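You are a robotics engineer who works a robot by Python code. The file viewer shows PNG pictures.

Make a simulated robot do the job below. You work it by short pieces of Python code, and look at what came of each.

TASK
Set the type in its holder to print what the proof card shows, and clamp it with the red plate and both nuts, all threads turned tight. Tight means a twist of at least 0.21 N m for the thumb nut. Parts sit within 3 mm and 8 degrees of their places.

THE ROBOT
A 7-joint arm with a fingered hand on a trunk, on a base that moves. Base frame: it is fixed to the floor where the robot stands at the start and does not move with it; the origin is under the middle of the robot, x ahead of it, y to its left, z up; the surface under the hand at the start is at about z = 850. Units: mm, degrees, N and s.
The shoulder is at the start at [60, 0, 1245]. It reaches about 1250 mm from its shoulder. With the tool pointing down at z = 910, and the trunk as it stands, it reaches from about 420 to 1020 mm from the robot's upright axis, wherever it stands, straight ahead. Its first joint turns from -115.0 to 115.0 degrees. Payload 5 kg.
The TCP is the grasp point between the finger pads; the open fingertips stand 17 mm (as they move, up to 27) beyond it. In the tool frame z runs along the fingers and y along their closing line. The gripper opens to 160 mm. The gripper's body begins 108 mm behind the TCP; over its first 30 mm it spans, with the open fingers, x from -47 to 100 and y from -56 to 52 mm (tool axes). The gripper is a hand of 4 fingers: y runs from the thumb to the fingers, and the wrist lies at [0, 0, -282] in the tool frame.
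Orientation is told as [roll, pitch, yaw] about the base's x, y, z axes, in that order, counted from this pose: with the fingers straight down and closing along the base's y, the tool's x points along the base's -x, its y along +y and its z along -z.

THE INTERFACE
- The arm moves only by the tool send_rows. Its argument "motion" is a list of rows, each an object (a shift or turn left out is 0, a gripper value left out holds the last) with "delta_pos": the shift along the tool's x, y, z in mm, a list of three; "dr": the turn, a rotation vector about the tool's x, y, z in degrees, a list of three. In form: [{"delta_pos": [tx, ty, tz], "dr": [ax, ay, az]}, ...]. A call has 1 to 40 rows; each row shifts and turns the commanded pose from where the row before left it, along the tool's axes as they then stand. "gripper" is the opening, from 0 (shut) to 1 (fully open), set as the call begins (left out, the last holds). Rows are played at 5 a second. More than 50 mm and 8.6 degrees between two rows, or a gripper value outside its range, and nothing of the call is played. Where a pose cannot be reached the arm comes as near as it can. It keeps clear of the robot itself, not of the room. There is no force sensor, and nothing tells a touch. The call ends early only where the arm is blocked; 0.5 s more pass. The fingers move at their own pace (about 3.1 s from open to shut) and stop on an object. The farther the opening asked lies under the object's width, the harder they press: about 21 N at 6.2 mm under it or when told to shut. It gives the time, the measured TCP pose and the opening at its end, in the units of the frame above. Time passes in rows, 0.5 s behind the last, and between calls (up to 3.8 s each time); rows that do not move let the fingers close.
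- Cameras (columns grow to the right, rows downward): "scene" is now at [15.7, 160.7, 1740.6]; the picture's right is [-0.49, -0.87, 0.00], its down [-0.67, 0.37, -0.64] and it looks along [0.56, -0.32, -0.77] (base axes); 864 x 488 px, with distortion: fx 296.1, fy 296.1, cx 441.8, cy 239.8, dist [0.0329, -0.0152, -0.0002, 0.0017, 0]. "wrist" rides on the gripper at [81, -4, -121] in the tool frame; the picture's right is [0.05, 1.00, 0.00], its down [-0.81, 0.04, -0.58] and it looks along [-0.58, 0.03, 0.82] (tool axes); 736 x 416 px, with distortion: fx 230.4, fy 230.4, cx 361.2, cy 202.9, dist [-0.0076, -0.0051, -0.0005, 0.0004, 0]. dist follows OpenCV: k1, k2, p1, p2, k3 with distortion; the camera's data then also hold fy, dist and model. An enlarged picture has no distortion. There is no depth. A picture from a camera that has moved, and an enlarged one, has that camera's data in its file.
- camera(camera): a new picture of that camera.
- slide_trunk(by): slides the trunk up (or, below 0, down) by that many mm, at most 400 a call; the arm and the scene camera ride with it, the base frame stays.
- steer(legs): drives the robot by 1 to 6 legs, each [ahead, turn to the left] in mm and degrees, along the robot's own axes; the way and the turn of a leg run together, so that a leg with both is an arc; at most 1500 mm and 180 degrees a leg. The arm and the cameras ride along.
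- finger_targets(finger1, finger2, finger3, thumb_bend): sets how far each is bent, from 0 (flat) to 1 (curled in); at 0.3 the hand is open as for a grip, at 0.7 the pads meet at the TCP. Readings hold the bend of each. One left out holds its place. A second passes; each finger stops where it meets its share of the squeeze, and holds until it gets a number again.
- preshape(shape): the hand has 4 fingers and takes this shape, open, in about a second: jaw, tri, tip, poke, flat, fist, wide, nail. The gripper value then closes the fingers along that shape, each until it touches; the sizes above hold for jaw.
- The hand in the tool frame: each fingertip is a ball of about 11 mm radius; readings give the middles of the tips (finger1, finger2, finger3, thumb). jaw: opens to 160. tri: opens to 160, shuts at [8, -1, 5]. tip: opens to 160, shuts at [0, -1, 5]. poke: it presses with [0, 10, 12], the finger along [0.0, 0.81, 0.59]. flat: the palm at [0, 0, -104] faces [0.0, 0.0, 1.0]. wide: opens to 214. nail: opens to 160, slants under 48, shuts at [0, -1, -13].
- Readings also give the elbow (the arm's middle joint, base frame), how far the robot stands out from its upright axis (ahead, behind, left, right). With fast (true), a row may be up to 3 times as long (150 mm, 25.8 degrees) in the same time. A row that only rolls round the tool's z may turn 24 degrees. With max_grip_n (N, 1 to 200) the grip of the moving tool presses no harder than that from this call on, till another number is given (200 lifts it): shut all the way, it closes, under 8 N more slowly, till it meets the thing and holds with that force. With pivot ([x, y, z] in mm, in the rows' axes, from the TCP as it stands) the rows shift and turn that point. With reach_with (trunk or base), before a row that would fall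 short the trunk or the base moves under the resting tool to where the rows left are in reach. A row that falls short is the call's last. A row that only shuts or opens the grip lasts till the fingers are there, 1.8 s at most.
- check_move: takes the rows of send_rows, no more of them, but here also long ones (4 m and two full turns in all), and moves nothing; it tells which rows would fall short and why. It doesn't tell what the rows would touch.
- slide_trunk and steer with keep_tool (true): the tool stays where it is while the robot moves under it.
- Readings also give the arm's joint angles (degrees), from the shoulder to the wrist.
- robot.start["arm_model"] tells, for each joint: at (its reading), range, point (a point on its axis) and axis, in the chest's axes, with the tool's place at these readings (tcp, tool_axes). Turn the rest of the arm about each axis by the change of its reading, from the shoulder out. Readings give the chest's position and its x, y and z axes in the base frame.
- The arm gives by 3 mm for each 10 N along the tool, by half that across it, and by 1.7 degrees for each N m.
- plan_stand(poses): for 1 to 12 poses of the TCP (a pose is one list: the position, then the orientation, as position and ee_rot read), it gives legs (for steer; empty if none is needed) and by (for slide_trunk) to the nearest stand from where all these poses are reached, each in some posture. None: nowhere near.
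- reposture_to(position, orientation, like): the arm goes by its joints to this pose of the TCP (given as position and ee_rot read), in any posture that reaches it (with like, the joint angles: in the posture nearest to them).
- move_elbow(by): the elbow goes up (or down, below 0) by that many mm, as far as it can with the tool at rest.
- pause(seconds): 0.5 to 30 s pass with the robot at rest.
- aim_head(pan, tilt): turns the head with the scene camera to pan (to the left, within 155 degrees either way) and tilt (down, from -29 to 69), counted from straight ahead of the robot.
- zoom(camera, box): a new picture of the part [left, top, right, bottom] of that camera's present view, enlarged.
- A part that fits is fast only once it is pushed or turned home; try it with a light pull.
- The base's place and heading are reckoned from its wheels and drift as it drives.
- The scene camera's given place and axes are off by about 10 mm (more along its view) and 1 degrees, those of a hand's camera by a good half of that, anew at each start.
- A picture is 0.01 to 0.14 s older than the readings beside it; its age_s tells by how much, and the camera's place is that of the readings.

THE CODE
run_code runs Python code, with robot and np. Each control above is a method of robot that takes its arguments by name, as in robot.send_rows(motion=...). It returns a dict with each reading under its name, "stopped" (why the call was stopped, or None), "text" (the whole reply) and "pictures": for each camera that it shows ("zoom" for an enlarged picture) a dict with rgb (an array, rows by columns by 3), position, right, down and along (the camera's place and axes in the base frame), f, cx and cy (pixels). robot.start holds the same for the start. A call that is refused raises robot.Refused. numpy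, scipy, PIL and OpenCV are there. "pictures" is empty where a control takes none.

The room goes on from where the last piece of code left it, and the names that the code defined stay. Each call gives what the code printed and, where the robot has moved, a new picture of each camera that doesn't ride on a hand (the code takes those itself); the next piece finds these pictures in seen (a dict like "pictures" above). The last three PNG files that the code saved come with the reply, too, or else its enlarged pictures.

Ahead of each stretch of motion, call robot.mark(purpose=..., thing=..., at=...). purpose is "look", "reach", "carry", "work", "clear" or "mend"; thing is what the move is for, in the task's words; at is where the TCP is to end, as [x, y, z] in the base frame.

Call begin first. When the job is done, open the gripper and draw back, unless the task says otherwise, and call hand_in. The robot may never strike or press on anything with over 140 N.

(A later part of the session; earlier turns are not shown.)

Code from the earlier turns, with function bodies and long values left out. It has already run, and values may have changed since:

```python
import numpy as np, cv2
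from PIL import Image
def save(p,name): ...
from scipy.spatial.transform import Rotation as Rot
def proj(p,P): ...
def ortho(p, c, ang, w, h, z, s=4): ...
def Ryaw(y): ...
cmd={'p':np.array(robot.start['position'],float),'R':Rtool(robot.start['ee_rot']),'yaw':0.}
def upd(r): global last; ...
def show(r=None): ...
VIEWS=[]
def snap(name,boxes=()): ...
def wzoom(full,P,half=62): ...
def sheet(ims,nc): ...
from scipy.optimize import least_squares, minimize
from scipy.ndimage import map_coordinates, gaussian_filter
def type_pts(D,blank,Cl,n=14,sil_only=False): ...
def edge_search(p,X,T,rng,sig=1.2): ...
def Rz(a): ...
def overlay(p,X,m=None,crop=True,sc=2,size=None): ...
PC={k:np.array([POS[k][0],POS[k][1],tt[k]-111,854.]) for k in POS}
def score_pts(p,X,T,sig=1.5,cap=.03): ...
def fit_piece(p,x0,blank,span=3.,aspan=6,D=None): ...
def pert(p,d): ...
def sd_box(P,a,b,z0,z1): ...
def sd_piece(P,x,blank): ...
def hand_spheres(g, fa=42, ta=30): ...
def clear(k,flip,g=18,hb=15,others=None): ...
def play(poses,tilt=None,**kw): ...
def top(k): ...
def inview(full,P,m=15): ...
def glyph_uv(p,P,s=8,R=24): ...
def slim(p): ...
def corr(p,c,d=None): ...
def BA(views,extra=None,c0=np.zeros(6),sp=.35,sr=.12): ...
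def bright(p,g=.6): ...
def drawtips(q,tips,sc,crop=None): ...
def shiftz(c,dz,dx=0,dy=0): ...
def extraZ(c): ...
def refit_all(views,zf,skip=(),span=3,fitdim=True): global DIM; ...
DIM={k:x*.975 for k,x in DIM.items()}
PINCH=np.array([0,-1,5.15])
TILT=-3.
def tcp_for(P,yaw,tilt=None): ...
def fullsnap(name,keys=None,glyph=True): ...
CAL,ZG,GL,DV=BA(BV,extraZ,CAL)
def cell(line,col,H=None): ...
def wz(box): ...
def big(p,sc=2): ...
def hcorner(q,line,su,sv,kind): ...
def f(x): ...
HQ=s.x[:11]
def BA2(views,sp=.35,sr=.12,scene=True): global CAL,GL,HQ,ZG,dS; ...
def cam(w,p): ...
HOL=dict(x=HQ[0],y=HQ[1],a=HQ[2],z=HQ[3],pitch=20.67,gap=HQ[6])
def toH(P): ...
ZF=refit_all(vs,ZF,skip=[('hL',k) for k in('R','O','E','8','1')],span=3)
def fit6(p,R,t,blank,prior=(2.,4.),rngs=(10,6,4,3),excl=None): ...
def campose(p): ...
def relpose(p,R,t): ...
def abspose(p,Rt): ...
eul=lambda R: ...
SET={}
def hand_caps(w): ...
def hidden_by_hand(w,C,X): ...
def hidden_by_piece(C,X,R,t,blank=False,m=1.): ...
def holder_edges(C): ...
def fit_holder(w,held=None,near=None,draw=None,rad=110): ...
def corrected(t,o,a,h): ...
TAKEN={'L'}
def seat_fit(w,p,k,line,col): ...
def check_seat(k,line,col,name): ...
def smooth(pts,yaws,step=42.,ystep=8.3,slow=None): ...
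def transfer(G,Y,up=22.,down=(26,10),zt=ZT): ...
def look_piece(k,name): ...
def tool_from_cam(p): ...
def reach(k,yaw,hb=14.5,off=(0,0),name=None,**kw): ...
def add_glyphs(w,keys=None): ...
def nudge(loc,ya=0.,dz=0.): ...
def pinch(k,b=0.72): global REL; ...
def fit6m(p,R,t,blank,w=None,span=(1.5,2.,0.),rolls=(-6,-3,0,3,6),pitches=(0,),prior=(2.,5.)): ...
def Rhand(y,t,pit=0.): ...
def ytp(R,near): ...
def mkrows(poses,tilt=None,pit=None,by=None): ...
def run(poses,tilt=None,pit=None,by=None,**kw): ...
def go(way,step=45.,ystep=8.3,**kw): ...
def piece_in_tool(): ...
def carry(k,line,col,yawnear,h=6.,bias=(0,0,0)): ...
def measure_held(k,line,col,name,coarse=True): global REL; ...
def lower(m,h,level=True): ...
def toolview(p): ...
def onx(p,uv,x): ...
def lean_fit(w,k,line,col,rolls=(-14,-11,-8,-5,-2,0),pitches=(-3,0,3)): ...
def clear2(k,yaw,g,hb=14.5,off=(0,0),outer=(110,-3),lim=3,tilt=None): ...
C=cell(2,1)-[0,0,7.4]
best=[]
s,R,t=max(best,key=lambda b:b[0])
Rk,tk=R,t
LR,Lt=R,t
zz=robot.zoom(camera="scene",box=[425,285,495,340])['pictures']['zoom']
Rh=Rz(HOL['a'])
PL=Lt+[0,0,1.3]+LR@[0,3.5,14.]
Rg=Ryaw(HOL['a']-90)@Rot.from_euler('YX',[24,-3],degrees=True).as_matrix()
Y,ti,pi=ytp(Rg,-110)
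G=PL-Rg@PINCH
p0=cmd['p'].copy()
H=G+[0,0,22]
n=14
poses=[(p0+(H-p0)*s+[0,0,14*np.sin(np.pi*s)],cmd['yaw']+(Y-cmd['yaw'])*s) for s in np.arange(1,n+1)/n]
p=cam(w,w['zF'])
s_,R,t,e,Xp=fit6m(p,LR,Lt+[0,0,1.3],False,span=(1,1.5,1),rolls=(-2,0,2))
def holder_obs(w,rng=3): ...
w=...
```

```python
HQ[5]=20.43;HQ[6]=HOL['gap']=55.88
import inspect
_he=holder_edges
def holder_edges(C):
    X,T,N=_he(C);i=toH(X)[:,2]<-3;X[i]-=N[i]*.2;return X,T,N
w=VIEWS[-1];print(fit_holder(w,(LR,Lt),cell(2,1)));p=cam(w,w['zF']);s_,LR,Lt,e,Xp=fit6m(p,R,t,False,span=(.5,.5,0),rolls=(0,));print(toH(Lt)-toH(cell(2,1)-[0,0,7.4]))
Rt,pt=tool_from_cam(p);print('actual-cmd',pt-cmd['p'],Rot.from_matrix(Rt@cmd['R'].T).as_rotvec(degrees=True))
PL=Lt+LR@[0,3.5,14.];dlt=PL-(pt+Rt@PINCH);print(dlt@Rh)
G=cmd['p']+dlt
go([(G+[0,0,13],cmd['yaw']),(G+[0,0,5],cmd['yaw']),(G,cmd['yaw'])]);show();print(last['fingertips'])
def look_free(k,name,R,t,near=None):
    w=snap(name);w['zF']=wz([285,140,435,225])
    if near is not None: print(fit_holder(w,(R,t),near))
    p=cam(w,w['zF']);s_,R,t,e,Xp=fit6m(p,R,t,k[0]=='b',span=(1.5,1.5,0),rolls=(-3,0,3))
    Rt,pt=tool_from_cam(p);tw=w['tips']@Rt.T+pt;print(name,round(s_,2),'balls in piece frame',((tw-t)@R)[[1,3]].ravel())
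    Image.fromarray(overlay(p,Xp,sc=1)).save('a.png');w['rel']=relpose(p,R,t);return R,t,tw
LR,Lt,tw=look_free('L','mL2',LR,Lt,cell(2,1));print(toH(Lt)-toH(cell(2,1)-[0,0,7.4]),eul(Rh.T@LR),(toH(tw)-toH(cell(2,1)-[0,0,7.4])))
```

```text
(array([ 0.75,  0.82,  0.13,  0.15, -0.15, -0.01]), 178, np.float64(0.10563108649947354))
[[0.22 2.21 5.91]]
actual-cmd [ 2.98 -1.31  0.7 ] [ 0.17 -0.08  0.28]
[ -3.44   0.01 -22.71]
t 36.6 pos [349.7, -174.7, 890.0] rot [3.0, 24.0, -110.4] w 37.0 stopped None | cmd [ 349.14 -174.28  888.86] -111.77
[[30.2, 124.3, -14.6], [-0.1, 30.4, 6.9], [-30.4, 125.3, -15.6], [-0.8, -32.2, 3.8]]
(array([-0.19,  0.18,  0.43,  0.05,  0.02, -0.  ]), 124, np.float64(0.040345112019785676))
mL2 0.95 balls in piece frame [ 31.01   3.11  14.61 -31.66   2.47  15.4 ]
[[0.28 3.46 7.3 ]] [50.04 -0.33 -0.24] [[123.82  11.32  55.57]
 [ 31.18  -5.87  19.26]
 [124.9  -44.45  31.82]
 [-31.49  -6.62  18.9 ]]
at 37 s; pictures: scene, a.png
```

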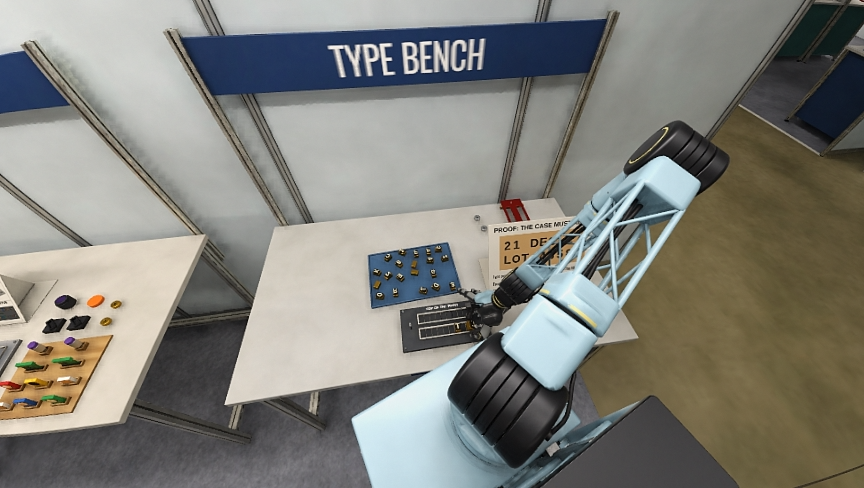

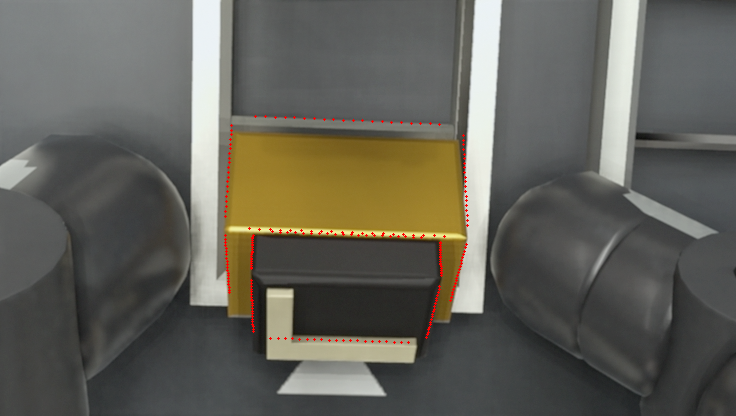

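```python
def feat(p):
    im=((p['rgb']/255.)**.6).astype(np.float32)
    return np.stack([(im[...,0]*.6+im[...,1]*.4-im[...,2])*1.8,im.mean(2)*.8,0*im[...,0]],-1)
_es=edge_search
def edge_search(p,X,T,rng,sig=1.2):
    if '_f' not in p or not p.get('_chroma'): p['_f']=np.moveaxis(cv2.GaussianBlur(feat(p),(0,0),sig),-1,0);p['_chroma']=True
    return _es(p,X,T,rng,sig)
def grad_imgs(p,sig=1.5):
    key='_c%g'%sig
    if key not in p:
        im=cv2.GaussianBlur(feat(p),(0,0),sig);p[key]=(cv2.Sobel(im,cv2.CV_32F,1,0)/8,cv2.Sobel(im,cv2.CV_32F,0,1)/8)
    return p[key]
def score_pts(p,X,T,sig=1.5,cap=.05):
    gx,gy=grad_imgs(p,sig);uv=proj(p,X);t=proj(p,X+T*.3)-uv;t/=np.linalg.norm(t,axis=1)[:,None]+1e-9
    h,w=gx.shape[:2];u=np.clip(np.round(uv[:,0]).astype(int),0,w-1);v_=np.clip(np.round(uv[:,1]).astype(int),0,h-1)
    g=np.linalg.norm(-gx[v_,u]*t[:,1:2]+gy[v_,u]*t[:,0:1],axis=1)
    return np.sqrt(np.minimum(g,cap)/cap)
LR=Rh@Rot.from_euler('x',41.7,degrees=True).as_matrix();Lt=cell(2,1)-[0,0,7.4]+Rh@[.25,2.3,5.9]
G=cmd['p']+Rh@[0,1.2,0]
r=run([(G,cmd['yaw']),(G,cmd['yaw']),(G,cmd['yaw'])],gripper=25/160,max_grip_n=10);show();print(last['fingertips'],last['bend'])
LR,Lt,tw=look_free('L','mL3',LR,Lt,cell(2,1));print(toH(Lt)-toH(cell(2,1)-[0,0,7.4]),eul(Rh.T@LR),(toH(tw)-toH(cell(2,1)-[0,0,7.4])))
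```

```text
t 37.7 pos [349.6, -174.5, 889.1] rot [3.0, 24.0, -110.4] w 26.0 stopped None | cmd [ 349.57 -173.15  888.86] -111.77
[[29.8, 114.3, -5.7], [0.1, 23.1, 6.5], [-30.8, 115.1, -7.5], [0.2, -26.4, 3.6]] [0.11, 0.64, 0.1, 0.63]
(array([ 0.23,  0.66, -0.54,  0.06, -0.03, -0.05]), 175, np.float64(0.09524497059067402))
mL3 0.78 balls in piece frame [ 24.47   4.54  12.87 -25.12   4.66  13.28]
[[-0.35  2.47  5.96]] [42.7  -0.05  0.03] [[114.49  17.61  46.09]
 [ 24.1   -2.9   18.52]
 [115.38 -38.45  23.03]
 [-25.48  -3.12  18.86]]
at 38 s; pictures: scene, a.png
```

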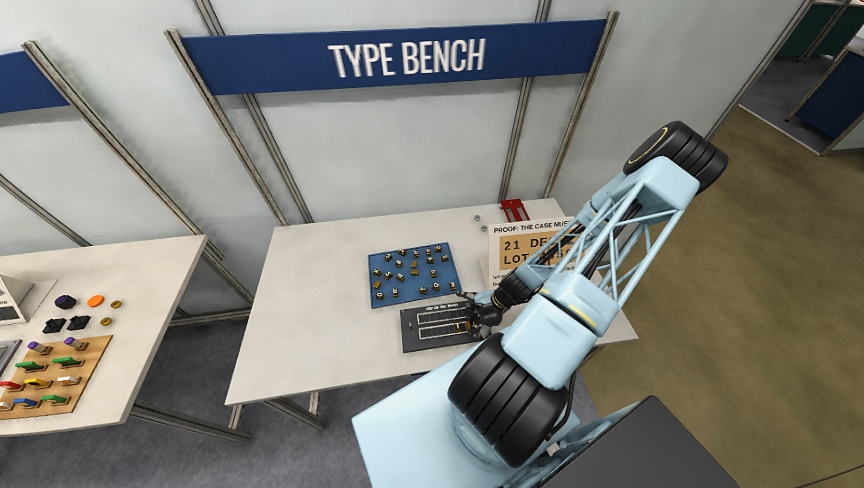

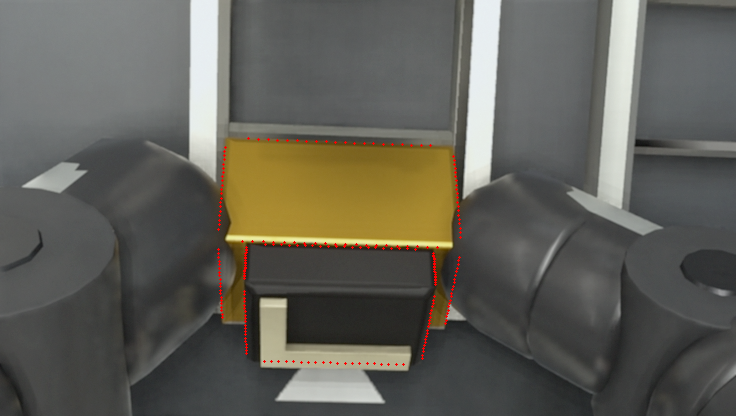

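```python
REL=VIEWS[-1]['rel'];Rp,tp=piece_in_tool();Rt=Rh@Rp.T;Y,ti,pi=ytp(Rt,-110);G=cell(2,1)+[0,0,5]-Rt@tp;print(G,Y,ti,pi)
robot.mark(purpose="mend",thing="type L",at=(G-[0,0,9]).tolist())
p0=cmd['p'].copy();y0=cmd['yaw'];A=p0+[0,0,13];B=G+[0,0,5]
poses=[(p0+[0,0,5],y0),(A,y0)]+[(A+(B-A)*s,y0+(Y-y0)*s) for s in np.arange(1,10)/9]+[(G,Y),(G,Y)]
run(poses,ti,pi,by=(2,11));show();print(last['fingertips'])
m=measure_held('L',2,1,'mL4')
```

```text
[ 356.76 -163.78  896.5 ] -109.51005603658967 -2.663156607768134 -18.62528950324989
t 40.9 pos [359.8, -163.3, 897.0] rot [2.7, -18.4, -110.5] w 26.6 stopped None | cmd [ 356.76 -163.78  896.5 ] -109.51
[[29.8, 114.3, -5.7], [0.1, 23.1, 6.5], [-28.7, 113.9, -7.2], [0.1, -27.2, 4.1]]
mL4 off [3.17 0.3  3.27] ang [6.51 0.31 0.05] score 0.89 e 0.62 slip 2.09 | d [ 0.48 -1.44 -0.12 -0.01 -0.03 -0.11] 146 0.13
at 41 s; pictures: scene, a.png
```

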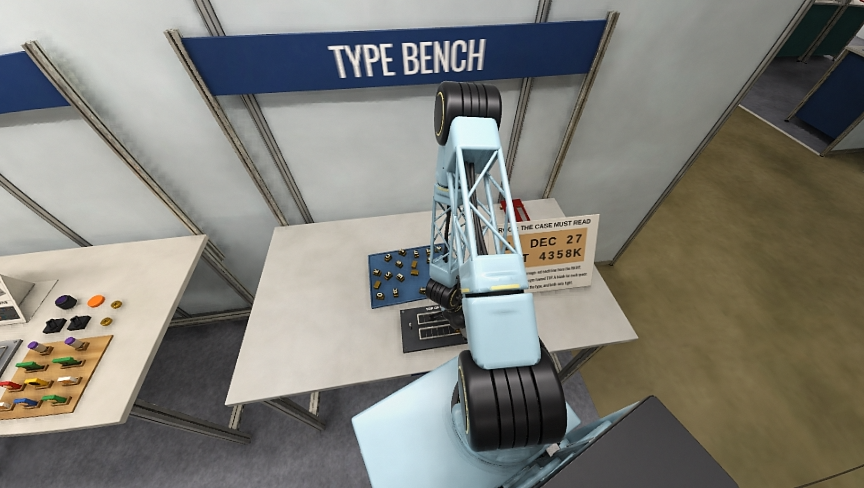

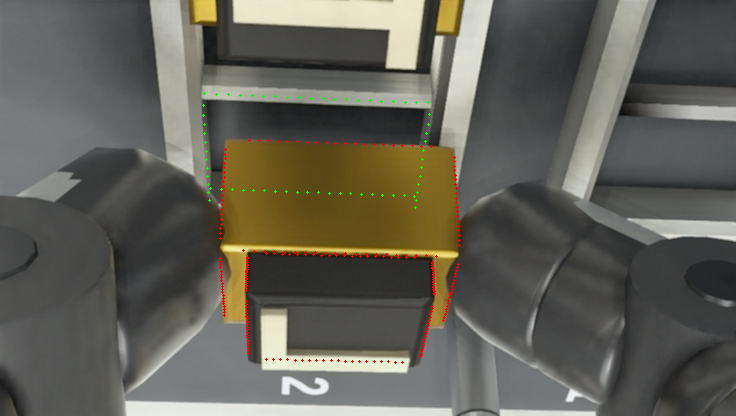

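```python
def adjust(m,h):
    t,o,a=m;Rh=Rz(HOL['a']);aa=np.array(a,float);aa[:2]=np.where(abs(aa[:2])>1.5,aa[:2],0)
    dR=Rh@Rot.from_euler('xyz',aa,degrees=True).as_matrix().T@Rh.T
    G=t-Rh@(o-[0,0,h])+dR@(cmd['p']-t);Y,ti,pi=ytp(dR@cmd['R'],cmd['yaw']);p0=cmd['p'].copy();D=p0[2]-G[2]
    poses=[(np.r_[G[:2],G[2]+D*.65],Y),(G+[0,0,D*.25],Y),(G,Y)] if D>6 else [((p0+G)/2,Y),(G,Y)]
    run(poses,ti,pi,by=(0,2));show()
adjust(m,2.)
m=measure_held('L',2,1,'mL5')
```

```text
t 41.8 pos [356.9, -163.4, 894.9] rot [2.7, -25.0, -110.3] w 25.4 stopped None | cmd [ 354.46 -160.9   894.45] -109.26
mL5 off [ 0.3  -0.16  2.3 ] ang [0.23 0.07 0.27] score 0.85 e 0.51 slip 0.19 | d [ 0.43  0.19  0.23 -0.08 -0.09  0.03] 151 0.1
at 42 s; pictures: scene, a.png
```

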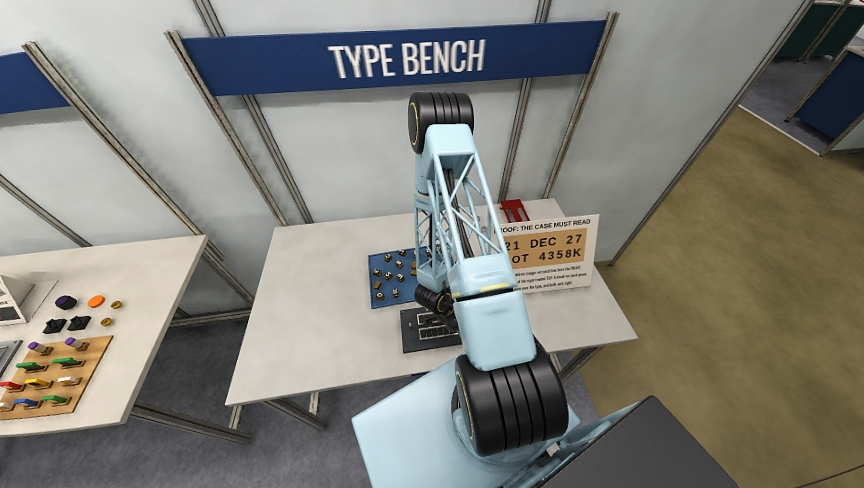

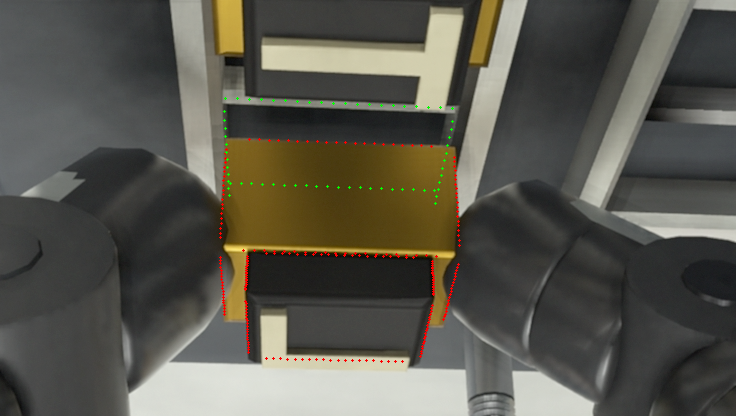

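```python
def insert(m,h=-4.):
    t,o,a=m;Rh=Rz(HOL['a']);G=cmd['p']-Rh@(o-[0,0,h]);Y=cmd['yaw']-(a[2] if abs(a[2])>.5 else 0);D=o[2]-h
    if Y!=cmd['yaw']: G=(t-Rh@(o-[0,0,h]))+Rz(Y-cmd['yaw'])@(cmd['p']-t)
    n=max(2,int(np.ceil(D/3.5)));run([(G+[0,0,D*(1-(i+1)/n)],Y) for i in range(n)]);show();print(last['fingertips'][1],last['fingertips'][3])
insert(m,-4.)
m=measure_held('L',2,1,'mL6',coarse=False)
```

```text
t 42.8 pos [357.1, -161.7, 887.4] rot [2.7, -25.0, -110.3] w 26.9 stopped None | cmd [ 354.24 -160.64  888.15] -109.26
[-0.8, 24.2, 7.5] [0.3, -26.6, 3.5]
mL6 off [ 0.17  0.77 -4.97] ang [1.71 0.58 0.65] score 0 e 0.6 slip 0.74 | d [ 1.11 -0.12  0.37  0.   -0.04 -0.01] 153 0.11
at 43 s; pictures: scene, a.png
```

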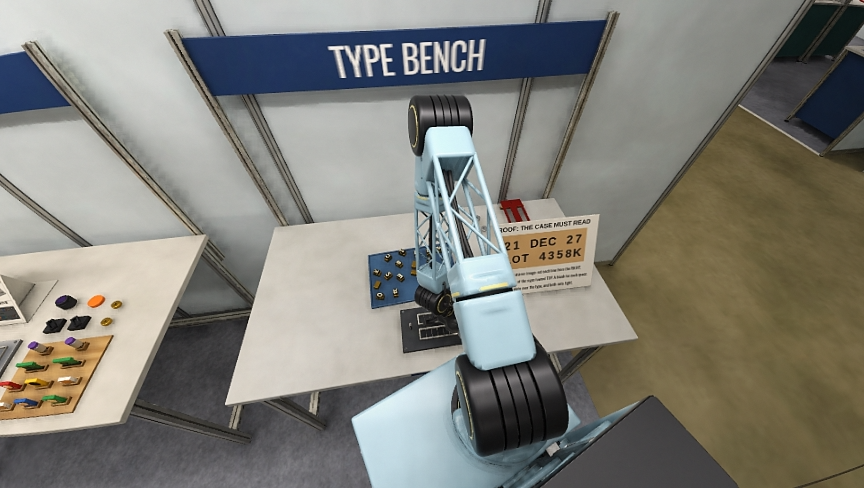

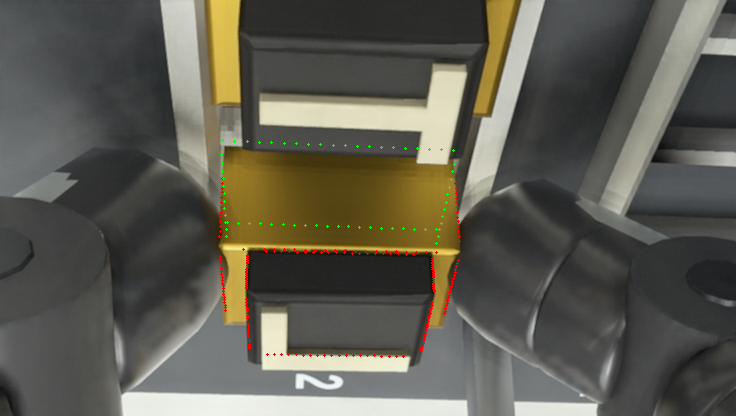

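```python
def release(k,width=37.):
    robot.mark(purpose="clear",thing="blank" if k[0]=='b' else "type "+k[0],at=(cmd['p']+[0,0,34]).tolist())
    run([(cmd['p'],cmd['yaw'])],gripper=width/160);show();print(last['fingertips'][1],last['fingertips'][3])
release('L');SET[(2,1)]='L';check_seat('L',2,1,'sL3')
a=VIEWS[-1]['im']
def clear2(k,yaw,g,hb=14.,off=(0,0),outer=(114,-6),lim=3,tilt=None,gone=()):
    tilt=TILT if tilt is None else tilt
    x=PC[k];o_=Rz(x[2])@[off[0],off[1],0];G=tcp_for([x[0]+o_[0],x[1]+o_[1],ZF+hb],yaw,tilt);R=Rhand(yaw,tilt);out=[];t=np.linspace(0,30,11)[:,None]
    fa=np.radians(45-(g-7)*.42);ta=np.radians(25-(g-7)*.4)
    S={'finger':(np.array([0,g+10.5,6.3])+t*[0,np.sin(fa),-np.cos(fa)],11),'thumb':(np.array([0,-g-15.5,3.])+t*[0,-np.sin(ta),-np.cos(ta)],13.5),
       'outer':(np.concatenate([np.array([s*30,outer[0],outer[1]])+t*[0,-.55,-.83] for s in(-1,1)]+[np.array([[s*30,124,-14]]) for s in(-1,1)]),11)}
    for n,(P,r_) in S.items():
        Pw=P@R.T+G
        for o in PC:
            if o==k or o in TAKEN or o in gone: continue
            d=sd_piece(Pw,PC[o],o[0]=='b').min()-r_
            if d<lim: out.append((n,o,round(float(d),1)))
    return out
for k in PC:
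    if k in TAKEN or k in 'RGPF': continue
    h=PC[k][2];print(k,round(h),'narrow',clear2(k,h,13.5),'| nflip',clear2(k,h+180,13.5),'| long',clear2(k,h-90,18.5),'| lflip',clear2(k,h+90,18.5))
```

```text
t 44.2 pos [357.2, -161.6, 887.8] rot [2.7, -25.0, -110.3] w 37.0 stopped None | cmd [ 354.24 -160.64  888.15] -109.26
[0.1, 28.5, 5.9] [0.7, -30.9, 3.7]
sL3 seat du dv dz yaw [ 0.44  0.19 -0.21 -0.08] score 0.95 e 0.59 | d [ 1.13 -0.15  0.42 -0.   -0.04 -0.01] 151
3 166 narrow [] | nflip [('outer', '7', 0.9)] | long [] | lflip []
D 31 narrow [] | nflip [] | long [] | lflip []
7 45 narrow [] | nflip [] | long [('outer', 'R', -3.8), ('outer', 'E', -3.8)] | lflip [('outer', '3', 2.2)]
O 52 narrow [] | nflip [('outer', 'K', -3.4)] | long [] | lflip []
E 23 narrow [] | nflip [('outer', 'F', -2.0)] | long [('finger', '2a', -2.3), ('outer', 'K', 1.7), ('outer', 'C', -3.8)] | lflip [('thumb', '2a', -4.9), ('outer', '7', -0.2)]
2a 109 narrow [('thumb', 'K', -4.2)] | nflip [('finger', 'K', -1.5), ('thumb', 'E', 2.4)] | long [('finger', 'b3', -4.7)] | lflip [('thumb', 'b3', -7.9), ('outer', 'b2', 2.2), ('outer', '1', -3.2)]
K 41 narrow [] | nflip [] | long [('thumb', '2a', -10.0)] | lflip [('finger', '2a', -7.9)]
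2b 79 narrow [('thumb', '5', -2.9)] | nflip [('finger', '5', -2.2)] | long [('finger', '4', 1.2)] | lflip [('thumb', '4', -0.5)]
4 -128 narrow [('finger', 'P', -5.5)] | nflip [('thumb', 'P', -8.2), ('outer', 'D', -1.6)] | long [] | lflip [('thumb', '2b', 2.2), ('outer', '8', -2.9), ('outer', '1', -3.8)]
8 26 narrow [] | nflip [] | long [('finger', 'C', -0.1)] | lflip [('thumb', 'C', -0.9)]
b1 53 narrow [('thumb', 'b2', -12.3)] | nflip [('finger', 'b2', -9.7), ('outer', 'P', -3.8), ('outer', 'F', 2.9)] | long [('outer', '2a', -3.7)] | lflip []
b2 -40 narrow [('outer', 'C', -2.0)] | nflip [('outer', '2b', 2.2)] | long [('finger', 'F', -4.9), ('thumb', 'b1', -15.8)] | lflip [('finger', 'b1', -12.1), ('thumb', 'F', -7.5)]
b3 -45 narrow [] | nflip [] | long [('finger', '2a', 3.0), ('finger', 'K', 2.6), ('thumb', 'O', 2.2), ('outer', '8', -3.2)] | lflip [('thumb', '2a', 0.2), ('thumb', 'K', -0.1)]
C -65 narrow [('thumb', '8', 0.1)] | nflip [('finger', '8', 0.5), ('outer', 'E', -0.1), ('outer', 'b2', 2.2)] | long [] | lflip []
1 -143 narrow [] | nflip [('outer', 'K', 2.6)] | long [('outer', 'P', 2.4)] | lflip []
5 63 narrow [('outer', 'G', -3.8)] | nflip [] | long [('finger', 'P', -10.4), ('outer', 'F', 0.9)] | lflip [('thumb', 'P', -12.3)]
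at 44 s; pictures: scene, s.png
```

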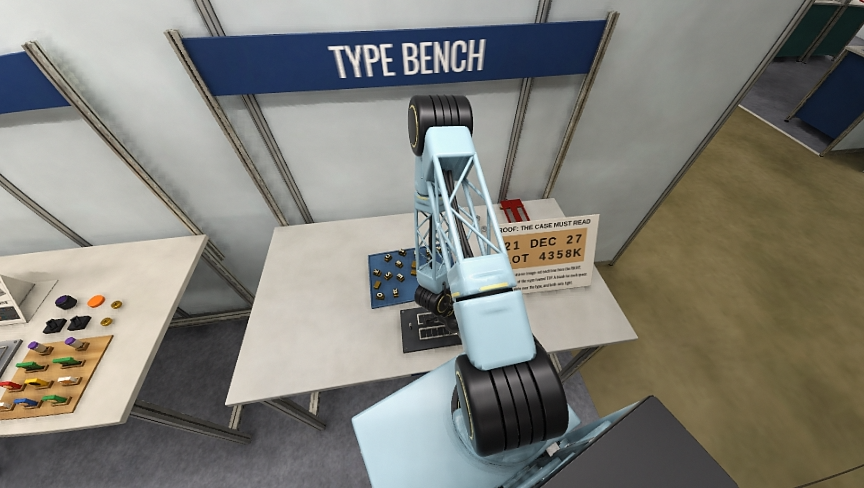

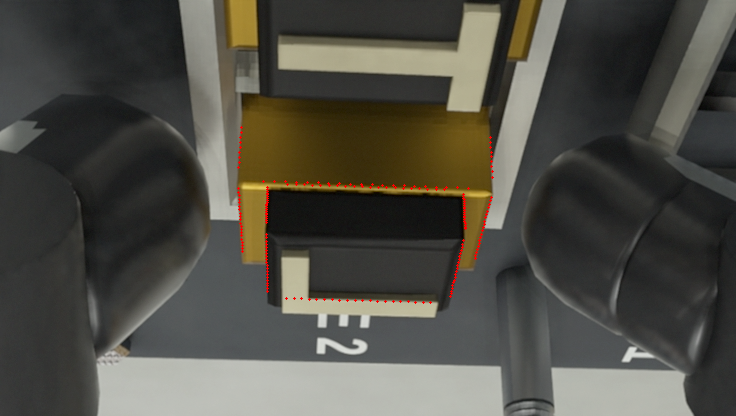

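```python
TXT=[]   # (u,v,area) of white blobs on the plate, holder frame
def blobs(p,s=6):
    """white blobs on the holder plate in picture p -> list (u,v,area)"""
    out=[];zf=HOL['z']-7.4
    for (u,v,hu,hv) in((62,0,11,80),(28,-125,13,27),(-28,-125,13,27)):
        c=np.array([HOL['x'],HOL['y'],zf])+Rz(HOL['a'])@[u,v,0]
        one=dict(slim(p));one['rgb']=np.full(p['rgb'].shape[:2],255,np.uint8);one['rgb'][:2]=0;one['rgb'][-2:]=0;one['rgb'][:,:2]=0;one['rgb'][:,-2:]=0
        if (c-p['position'])@p['along']<40: continue
        val=ortho(one,c,HOL['a'],2*hv,2*hu,zf,s)>250
        if val.mean()<.02: continue
        o=ortho(p,c,HOL['a'],2*hv,2*hu,zf,s).min(2).astype(float);bg=np.median(o[val]);hi=np.percentile(o[val],97)
        if hi-bg<50: continue
        n,lab,st,cc=cv2.connectedComponentsWithStats((o>(bg+hi)/2).astype(np.uint8));bad=cv2.dilate((~val).astype(np.uint8),np.ones((5,5)))>0
        for i in range(1,n):
            x,y,w_,h_,a=st[i]
            if 8<a/s/s<100 and x>0 and y>0 and x+w_<o.shape[1] and y+h_<o.shape[0] and not bad[lab==i].any() and 7<h_/s<18 and w_/s<13:
                out.append((u-(cc[i][1]-hu*s)/s,v-(cc[i][0]-hv*s)/s,a/s/s))
    return out
def Hpt(u,v,z=-7.4): return np.array([HOL['x'],HOL['y'],HOL['z']])+Rz(HOL['a'])@[u,v,z]
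acc=[]
for w in VIEWS:
    if 'tiles' in w and w['name'] in('pL0','pL1','pL2','pT','pT1','mL','mL2','mL3'):
        d0=w['d'];fit_holder(w,None,cell(2,3),rad=200) if w['name'] in('pL0',) else None
        for p in w['tiles']+w.get('hz',[]):
            q=cam(w,p)
            for b in blobs(q):
                P=Hpt(b[0],b[1])+np.array([[0,0,0],[5,5,0],[-5,5,0],[5,-5,0],[-5,-5,0]])
                if not hidden_by_hand(w,q['position'],P).any(): acc.append(b)
acc=np.array(acc)
while len(acc):
    i=np.linalg.norm(acc[:,:2]-acc[0,:2],axis=1)<1.5;TXT.append(np.median(acc[i],0));print(TXT[-1],i.sum(),acc[i][:,:2].std(0));acc=acc[~i]
def reach(k,yaw,width,hb=14.,off=(0,0),tilt=None):
    global GOAL
    tilt=TILT if tilt is None else tilt;x=PC[k];o_=Rz(x[2])@[off[0],off[1],0];G=tcp_for([x[0]+o_[0],x[1]+o_[1],ZF+hb],yaw,tilt)
    robot.mark(purpose="reach",thing="blank" if k[0]=='b' else "type "+k[0],at=G.tolist())
    poses=transfer(G+[0,0,27],yaw,down=(7,2));kw={}
    if abs(width-last['grip_width'])>3 or last['shape']!='tip':
        run(poses[:3]);poses=poses[3:];kw=dict(gripper=width/160);run(poses,tilt,0.,by=(0,len(poses)-2),**kw)
    else: run(poses,tilt,0.,by=(3,len(poses)-2))
    show();w=snap('h'+k);w['zF']=wzoom(corr(w['full'],CAL),top(k)-[0,0,8],70);p=corr(w['zF'],CAL)
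    x,s,e=fit_piece(p,PC[k],k[0]=='b',span=3.5,aspan=4);R,t,e,Xp=fit6(p,Rz(x[2]),x[[0,1,3]],k[0]=='b',prior=(1.,.3),rngs=(4,3))
    Image.fromarray(overlay(p,Xp,sc=1)).save('g.png');Rt,pt=tool_from_cam(p)
    dl=t+R@[off[0],off[1],hb]-(pt+Rt@PINCH);ya=(eul(R)[2]-ytp(Rt,yaw)[0]+45)%90-45
    print('piece',t,eul(R),'score',round(s,2),'moved',t-PC[k][[0,1,3]],'| to go',dl,round(ya,1));GOAL=(dl,ya);PC[k]=np.r_[t[:2],eul(R)[2],ZF]
    return s
def descend(k):
    dl,ya=GOAL;G=cmd['p']+dl;G[2]=cmd['p'][2]+np.clip(dl[2],-28.3,-25.7);Y=cmd['yaw']+ya
    run([(G+[0,0,19],Y),(G+[0,0,9],Y),(G+[0,0,3],Y),(G,Y)]);show()
    return look_piece(k,'g'+k)
def grip(k,narrow=False):
    global REL
    r=run([(cmd['p'],cmd['yaw'])],gripper=(13.3 if narrow else 25.)/160,max_grip_n=10);t=np.array(r['fingertips']);print('w',r['grip_width'],'tips',t[[1,3]].ravel(),'outer',t[[0,2],1:].ravel())
    w0=VIEWS[-1];w=snap('c'+k);w['zF']=wz([285,138,435,223]);p=corr(w['zF'],CAL);R,t=abspose(p,w0['rel'])
    s_,R,t,e,Xp=fit6m(p,R,t,k[0]=='b',span=(2,2,0),rolls=(-3,0,3));REL=relpose(p,R,t);Rt,pt=tool_from_cam(p);tw=w['tips']@Rt.T+pt
    print('held',round(s_,2),eul(R),'balls in piece frame',((tw-t)@R)[[1,3]].ravel());Image.fromarray(overlay(p,Xp,sc=1)).save('c.png')
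reach('C',PC['C'][2]-90,37)
```

```text
[ -28.17 -108.05   90.62] 2 [0.02 0.03]
[ -29.15 -117.96   22.47] 1 [0. 0.]
[ -28.12 -124.57   16.97] 1 [0. 0.]
[ -28.11 -130.96   42.64] 2 [0.01 0.13]
[ -28.05 -139.06   40.38] 2 [0.   0.17]
[ 67.84 -25.86  43.94] 8 [0.12 0.07]
[ 67.26 -35.4   55.14] 7 [0.14 0.05]
[ 67.   -42.37  22.04] 10 [0.12 0.06]
[ 66.99 -49.11  51.88] 10 [0.11 0.09]
[ 68.36 -58.03  30.56] 10 [0.12 0.04]
[ 66.98 -13.06  49.39] 7 [0.1  0.05]
[  29.24 -107.25   69.64] 1 [0. 0.]
[66.97 26.01 51.03] 4 [0.13 0.01]
[67.74 17.35 38.49] 4 [0.11 0.05]
[68.17  4.68 32.04] 4 [0.14 0.01]
[67.04 -4.33 47.92] 5 [0.09 0.07]
[68.08 39.75 41.36] 1 [0. 0.]
[67.03 -6.22 46.69] 2 [0. 0.]
[ 66.99 -15.09  46.81] 2 [0. 0.]
[ 67.9  -27.89  41.44] 2 [0. 0.]
[ 67.29 -37.43  53.08] 2 [0. 0.]
[ 66.99 -44.33  20.47] 2 [0. 0.]
[ 67.01 -51.06  49.83] 2 [0.01 0.  ]
[ 68.37 -60.04  29.11] 2 [0. 0.]
[67.03 24.01 48.86] 1 [0. 0.]
[67.79 15.35 36.25] 1 [0. 0.]
[68.25  2.7  30.42] 1 [0. 0.]
t 48.2 pos [788.9, -37.3, 903.9] rot [3.1, 0.1, -155.0] w 37.1 stopped None | cmd [786.06 -36.27 903.47] -154.99
piece [786.2  -35.55 857.24] [ -0.32   0.04 -64.91] score 0.99 moved [ 0.45  0.06 -0.04] | to go [ -3.13   1.48 -28.01] 0.0
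at 48 s; pictures: scene, g.png
```

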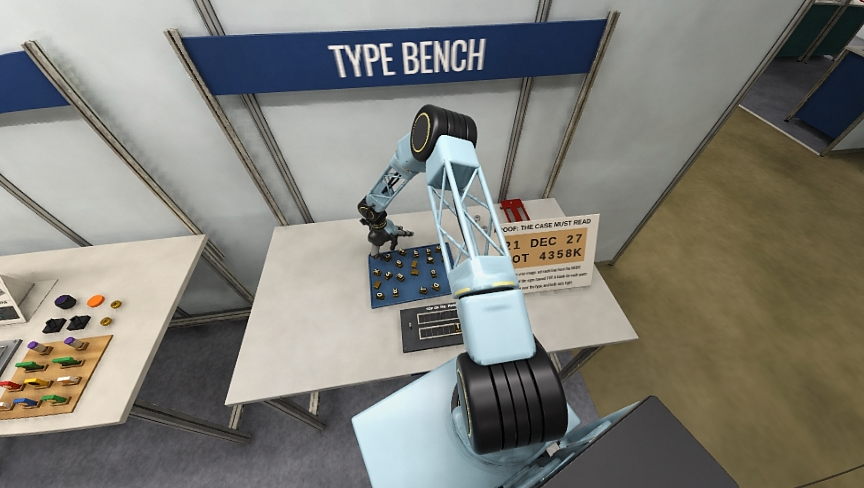

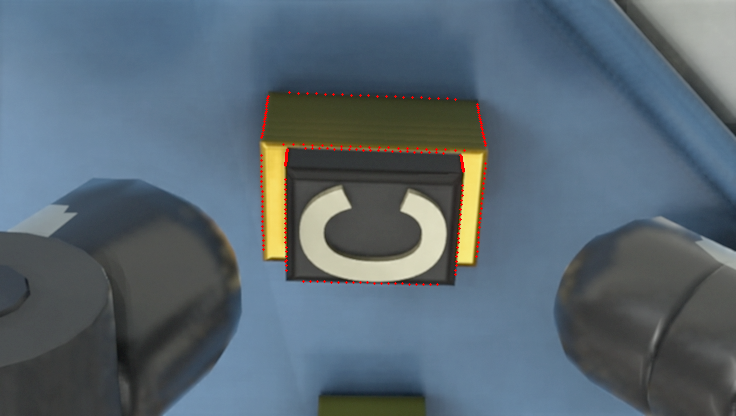

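```python
TXT=[t for i,t in enumerate(TXT[:17]) if i not in(1,11)];print(len(TXT))
def fit_holder(w,held=None,near=None,draw=None,rad=110):
    fc=corr(w['full'],CAL);C=fc['position'];X,T,N=holder_edges(C)
    def visible(X):
        ok=~hidden_by_hand(w,C,X)&((X-C)@fc['along']>60)
        if held is not None: ok&=~hidden_by_piece(C,X,*held)
        for (l,c),k in SET.items(): ok&=~hidden_by_piece(C,X,Rz(HOL['a']),cell(l,c)-[0,0,7.4],k[0]=='b')
        uv=proj(fc,X);return ok&(uv[:,0]>8)&(uv[:,0]<728)&(uv[:,1]>8)&(uv[:,1]<408)
    ok=visible(X)
    if near is not None: ok&=np.linalg.norm((X-near)[:,:2],axis=1)<rad
    X,T,N=X[ok],T[ok],N[ok]
    tx=[t for t in TXT if visible(Hpt(t[0],t[1])+np.array([[0,0,0],[5,5,0],[-5,5,0],[5,-5,0],[-5,-5,0]])).all() and (C[2]-HOL['z'])/np.linalg.norm(Hpt(t[0],t[1])-C)>.55]
    if 'tiles' not in w:
        w['tiles']=[];uv=proj(fc,np.concatenate([X]+[np.tile(Hpt(t[0],t[1]),(6,1)) for t in tx]));rem=np.ones(len(uv),bool)
        while rem.sum()>5 and len(w['tiles'])<7:
            cand=np.c_[np.clip(uv[rem][:,0],100,636),np.clip(uv[rem][:,1],57,359)]
            cnt=[(rem&(abs(uv-c)<[88,45]).all(1)).sum() for c in cand];c=cand[int(np.argmax(cnt))]
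            if max(cnt)<3: break
            w['tiles'].append(wz([c[0]-100,c[1]-56.5,c[0]+100,c[1]+56.5]));rem&=~(abs(uv-c)<[88,45]).all(1)
    tob=[];seen_=set()
    for p in w['tiles']:
        q=corr(p,CAL)
        for b in blobs(q):
            for i,t in enumerate(tx):
                if i not in seen_ and np.hypot(b[0]-t[0],b[1]-t[1])<3.2 and abs(b[2]/t[2]-1)<.22:
                    seen_.add(i);tob.append((slim(p),Hpt(t[0],t[1]),proj(q,Hpt(b[0],b[1]))[0]))
    ft=lambda d:np.concatenate([(proj(corr(p,CAL,d),P)[0]-u)/.5 for p,P,u in tob]+[np.zeros(0)])
    d=np.zeros(6)
    if len(tob)>1: d=least_squares(lambda d:np.r_[ft(d),d[:3]/.7,d[3:]/.13],d,loss='soft_l1').x
    for rng in(8,4,2.5):
        obs=[];used=np.zeros(len(X),bool);nv=0
        for p in w['tiles']:
            if '_l' not in p: p['_l']=gaussian_filter((p['rgb'].mean(2)/255.)**.6,1.)
            q=corr(p,CAL,d);u=proj(q,X);i=~used&(u[:,0]>12)&(u[:,0]<724)&(u[:,1]>12)&(u[:,1]<404);used|=i
            if not i.any(): continue
            u=u[i];t=proj(q,X[i]+T[i]*.3)-u;t/=np.linalg.norm(t,axis=1)[:,None];nn=np.c_[-t[:,1],t[:,0]]
            nn*=np.sign(((proj(q,X[i]+N[i]*.3)-u)*nn).sum(1))[:,None]
            s=np.arange(-rng-1,rng+1.01,.5);pr=0
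            for o in(-2,0,2):
                Q=u[:,None]+nn[:,None]*s[None,:,None]+o*t[:,None];pr=pr+map_coordinates(p['_l'],[Q[...,1],Q[...,0]],order=1)/3
            g=pr[:,:-2]-pr[:,2:];ss=s[1:-1];j=g.argmax(1);k=np.arange(len(j));good=(j>0)&(j<len(ss)-1)&(g[k,j]>.018);j=np.clip(j,1,len(ss)-2)
            a,b,c=g[k,j-1],g[k,j],g[k,j+1];off=ss[j]+.5*np.clip(.5*(a-c)/np.minimum(a-2*b+c,-1e-9),-1,1)
            obs.append((slim(p),X[i][good],(u+nn*off[:,None])[good],nn[good]));nv+=int((abs(N[i][good]@Rz(HOL['a']))[:,1]>.5).sum())
        f=lambda d:np.concatenate([((proj(corr(p,CAL,d),Xo)-m)*nn).sum(1)/1.5 for p,Xo,m,nn in obs if len(Xo)])
        rob=lambda e,c:np.sign(e)*np.sqrt(np.log1p((e/c)**2))*c
        d=least_squares(lambda d:np.r_[rob(f(d),rng/6)*1.5,rob(ft(d),3.),d[:3]/.7,d[3:]/.13],d).x
    w['d']=d;e=f(d)*1.5
    if draw: Image.fromarray(sheet([overlay(corr(p,CAL,d),X,sc=1) for p in w['tiles']],2)).save(draw)
    return d,'n%d v%d txt%d(%.1fpx)'%(len(e),nv,len(tob),np.median(abs(ft(d)))*.5 if tob else 0),np.median(abs(e))
w,loc,ya=descend('C')
assert abs(loc[0])<2.2 and abs(loc[1])<2.5
grip('C')
```

```text
15
t 49.3 pos [784.2, -35.8, 875.1] rot [3.1, 0.1, -154.9] w 37.2 stopped None | cmd [782.94 -34.78 875.46] -154.96
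gC piece [786.34 -35.59 857.18] [ -0.57   0.21 -64.83] score 0.98 0.25 | vs pinch (tool xyz) [ 1.09  0.73 -1.33] yaw 0.0
w 28.7 tips [ -0.1  22.4   5.7   0.6 -25.8   2.9] outer [105.2   1.5 111.7  -2.7]
held 0.92 [ -0.8   -0.08 -65.22] balls in piece frame [ 24.4   -1.2   13.43 -23.88  -0.8   13.66]
at 51 s; pictures: scene, g.png, c.png
```

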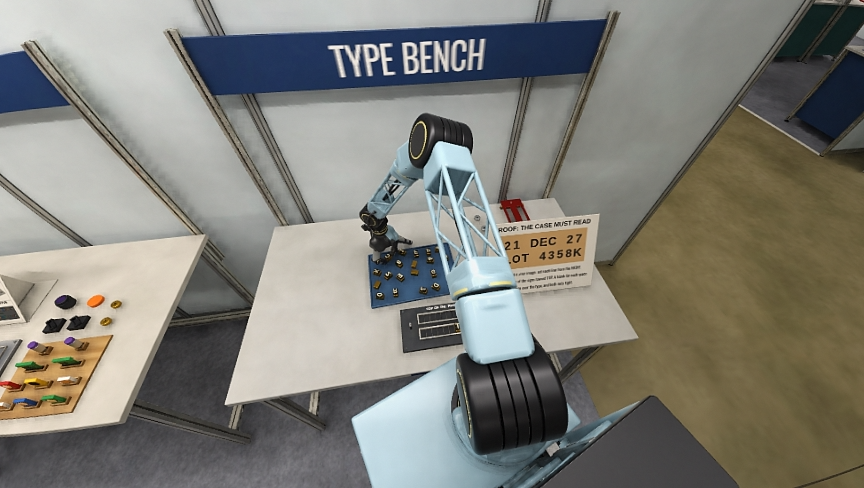

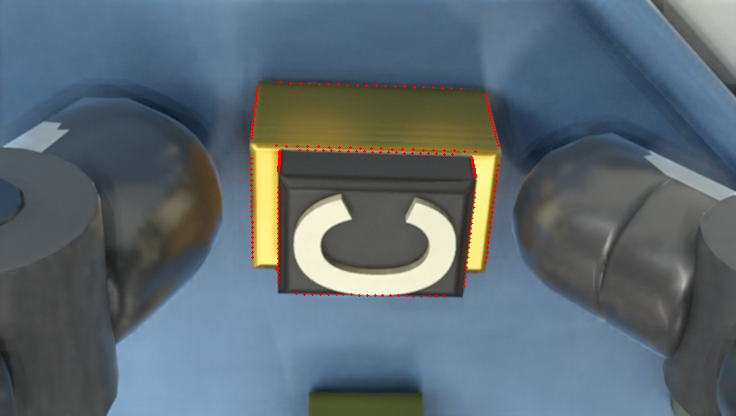

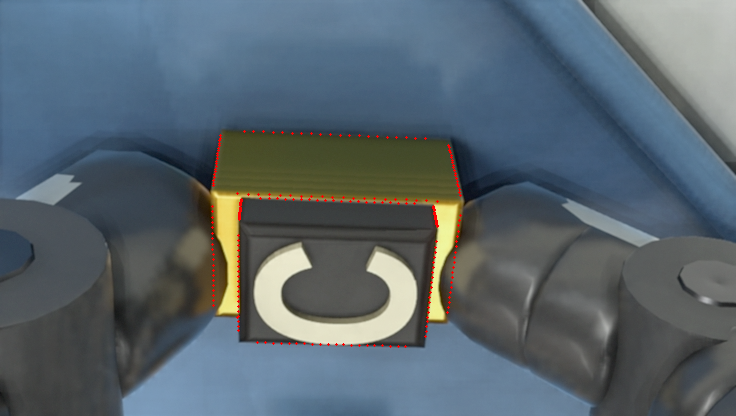

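```python
m=carry('C',1,6,-110,h=9)
a0=VIEWS[-1]['im']
adjust(m,2.);m=measure_held('C',1,6,'pC1');Image.fromarray(np.hstack([a0,VIEWS[-1]['im']])).save('a.png')
```

```text
goal [443.24 -94.1  900.44] -110.2 -3.1 0.9
t 54.9 pos [444.3, -95.3, 900.4] rot [3.2, 0.6, -110.2] w 25.9 stopped None | cmd [443.24 -94.1  900.44] -110.24
pC off [ 4.55 -0.93  8.4 ] ang [-0.74 -0.33  0.15] score 0.93 e 0.47 slip 1.72 | d [-0.84  0.45 -0.85 -0.03 -0.09 -0.09] n248 v90 txt1(0.5px) 0.17
t 55.9 pos [442.6, -93.3, 894.1] rot [3.2, 0.6, -110.2] w 25.9 stopped None | cmd [439.31 -91.63 894.04] -110.39
pC1 off [0.42 0.64 2.48] ang [-0.53 -0.16 -0.03] score 0.93 e 0.42 slip 0.18 | d [-0.27  1.62 -0.49  0.   -0.08 -0.1 ] n252 v90 txt5(0.2px) 0.18
at 56 s; pictures: scene, a.png
```

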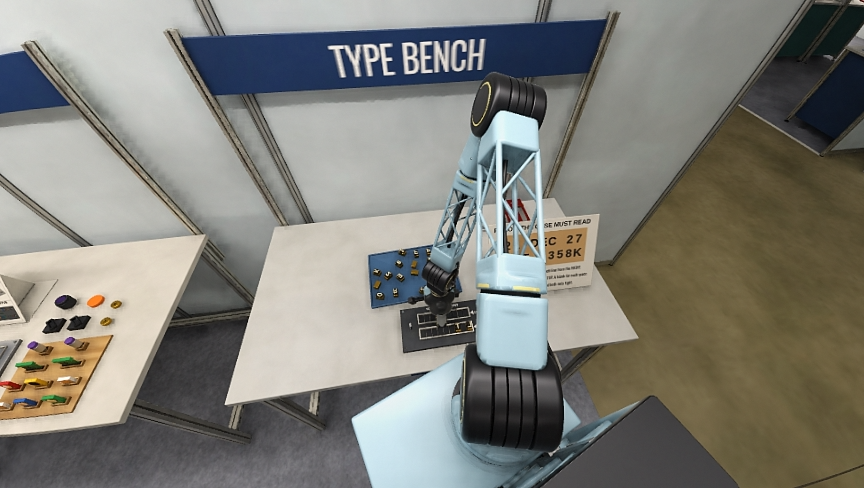

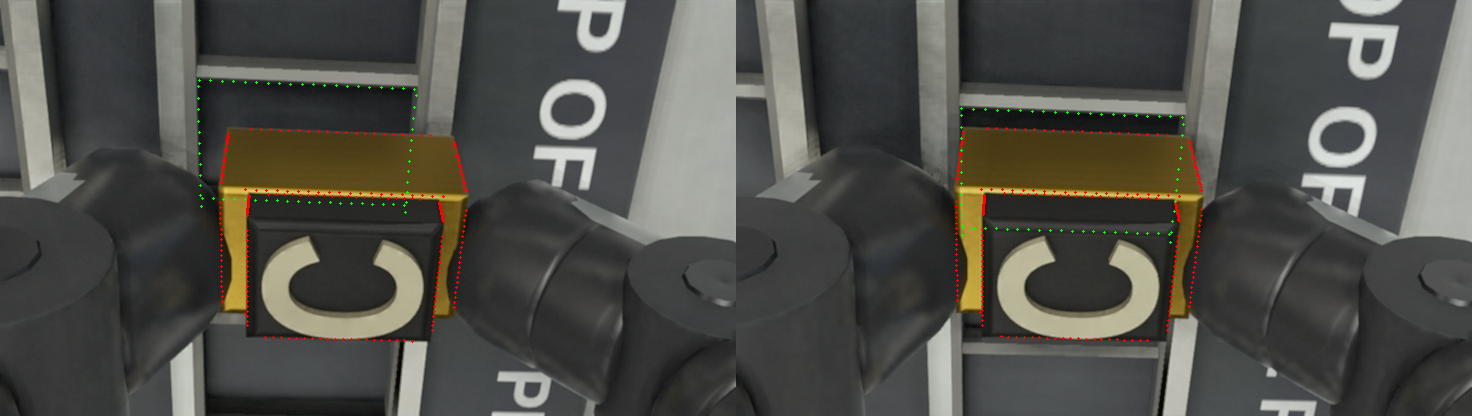

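```python
def finish(k,line,col,m,h=-4.2,width=37.):
    insert(m,h);m2=measure_held(k,line,col,'i'+k,coarse=False);a=VIEWS[-1]['im']
    o,an=m2[1],m2[2]
    if o[2]>h+1.6 or abs(o[0])>1.2 or abs(o[1])>1.5 or abs(an[:2]).max()>3.5 or VIEWS[-1].get('slip',0)>1: print('NOT RELEASED');return None
    release(k,width);SET[(line,col)]=k;TAKEN.add(k);x=check_seat(k,line,col,'s'+k);Image.fromarray(np.hstack([a,VIEWS[-1]['im']])).save('s.png');return x
finish('C',1,6,m)
print(clear2('b2',PC['b2'][2],13.5,hb=14.,outer=(105,1.5)),clear2('b2',PC['b2'][2],13.5,hb=14.,outer=(114,-6)),clear2('7',PC['7'][2],13.5,hb=15,outer=(105,1.5)))
```

```text
t 56.8 pos [440.8, -93.5, 886.5] rot [3.1, 0.6, -110.3] w 25.9 stopped None | cmd [438.69 -92.08 887.37] -110.39
[-0.4, 22.2, 6.1] [0.2, -26.2, 3.9]
iC off [-0.41  0.3  -5.03] ang [ 1.92 -0.02  0.24] score 0 e 0.52 slip 0.74 | d [ 0.9   1.77  0.46  0.07 -0.1  -0.03] n267 v102 txt5(0.3px) 0.18
t 58.4 pos [439.8, -93.2, 888.7] rot [3.2, 0.5, -110.3] w 36.3 stopped None | cmd [438.69 -92.08 887.37] -110.39
[0.2, 28.4, 7.1] [-0.1, -29.9, 3.0]
sC seat du dv dz yaw [ 0.1  -0.07  0.24 -0.23] score 0.98 e 0.36 | d [ 0.09  0.56  0.48 -0.05 -0.06 -0.09] n262 v92 txt6(0.4px)
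[] [] []
at 58 s; pictures: scene, a.png, s.png
```

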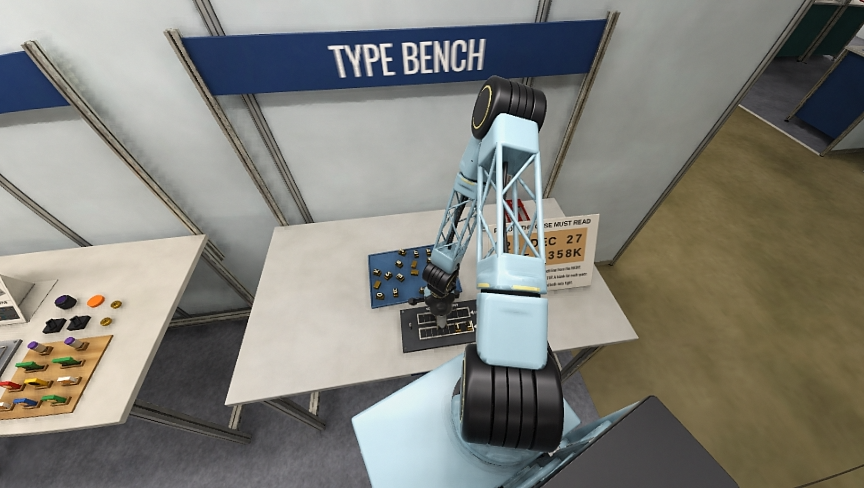

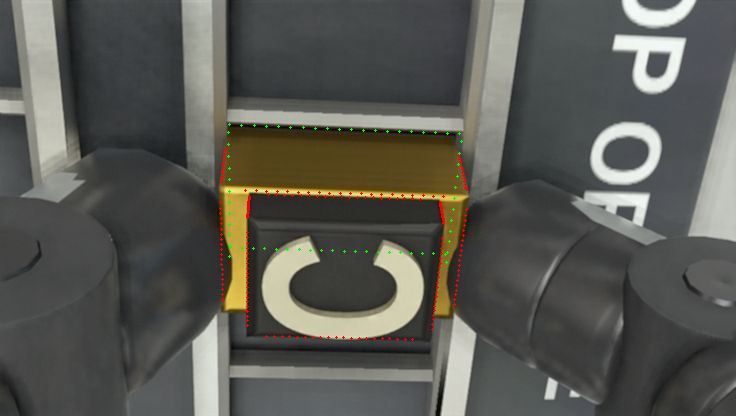

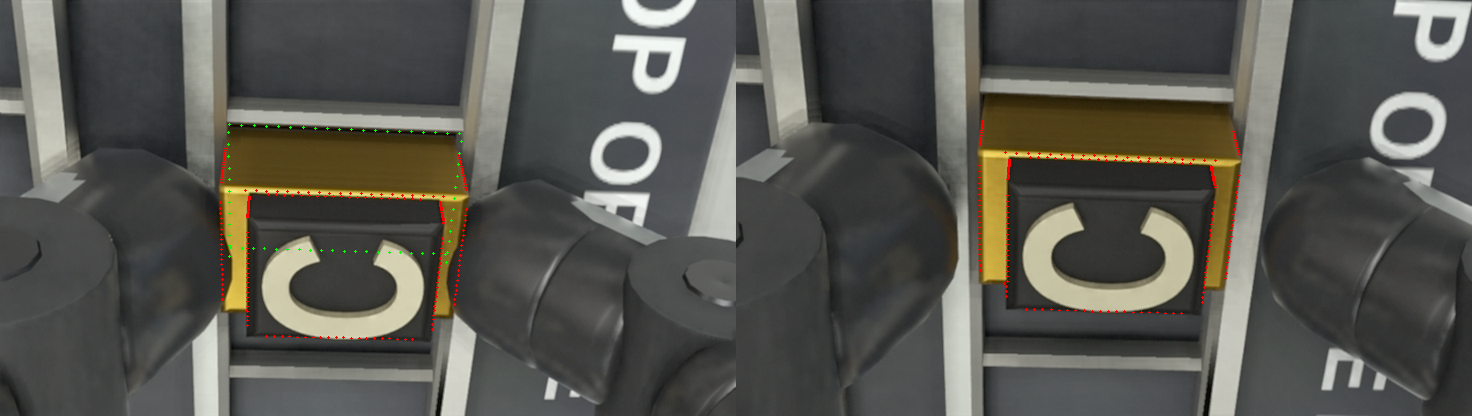

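```python
FORCE=8.
def grip(k,narrow=False):
    global REL
    r=run([(cmd['p'],cmd['yaw'])],gripper=(13.8 if narrow else 25.7)/160,max_grip_n=FORCE);t=np.array(r['fingertips']);print('w',r['grip_width'],'tips',t[[1,3]].ravel(),'outer',t[[0,2],1:].ravel())
    w0=VIEWS[-1];w=snap('c'+k);w['zF']=wz([285,138,435,223]);p=corr(w['zF'],CAL);R,t=abspose(p,w0['rel'])
    s_,R,t,e,Xp=fit6m(p,R,t,k[0]=='b',span=(2,2,0),rolls=(-3,0,3));REL=relpose(p,R,t);Rt,pt=tool_from_cam(p);tw=w['tips']@Rt.T+pt
    print('held',round(s_,2),eul(R),'balls in piece frame',((tw-t)@R)[[1,3]].ravel());Image.fromarray(overlay(p,Xp,sc=1)).save('c.png');return s_
def pick(k,yaw,narrow=False,hb=14.,off=(0,0),tilt=None,width=None):
    s=reach(k,yaw,width or (27. if narrow else 37.),hb,off,tilt)
    assert s>.85 and abs(GOAL[1])<4
    w,loc,ya=descend(k)
    assert abs(loc[1])<3 and abs(loc[0]-off[1]*0)<2.5+abs(off[1])
    return grip(k,narrow)
pick('b2',PC['b2'][2],True,hb=13.7)
```

```text
t 62.1 pos [703.9, -118.4, 904.3] rot [2.7, -0.3, -39.6] w 27.7 stopped None | cmd [ 700.56 -117.5   903.17] -39.85
piece [ 700.81 -119.6   858.72] [  0.09  -1.52 -40.29] score 0.99 moved [ 0.72 -1.54  1.44] | to go [ -3.19   0.2  -27.97] -0.7
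t 63.1 pos [699.4, -118.0, 875.1] rot [2.7, -0.2, -40.6] w 27.7 stopped None | cmd [ 697.37 -117.3   875.2 ] -40.58
gb2 piece [ 699.59 -117.53  858.02] [  0.18   0.44 -40.19] score 0.99 0.5 | vs pinch (tool xyz) [-0.34  0.93 -2.67] yaw 0.4
w 15.9 tips [  0.5  17.5   5.4   0.2 -20.5   4.1] outer [111.   -3.9 111.7  -3.5]
held 0.93 [  0.3   -1.42 -40.04] balls in piece frame [ -1.01  18.83  13.09  -1.09 -19.19  12.78]
at 64 s; pictures: scene, g.png, c.png
```

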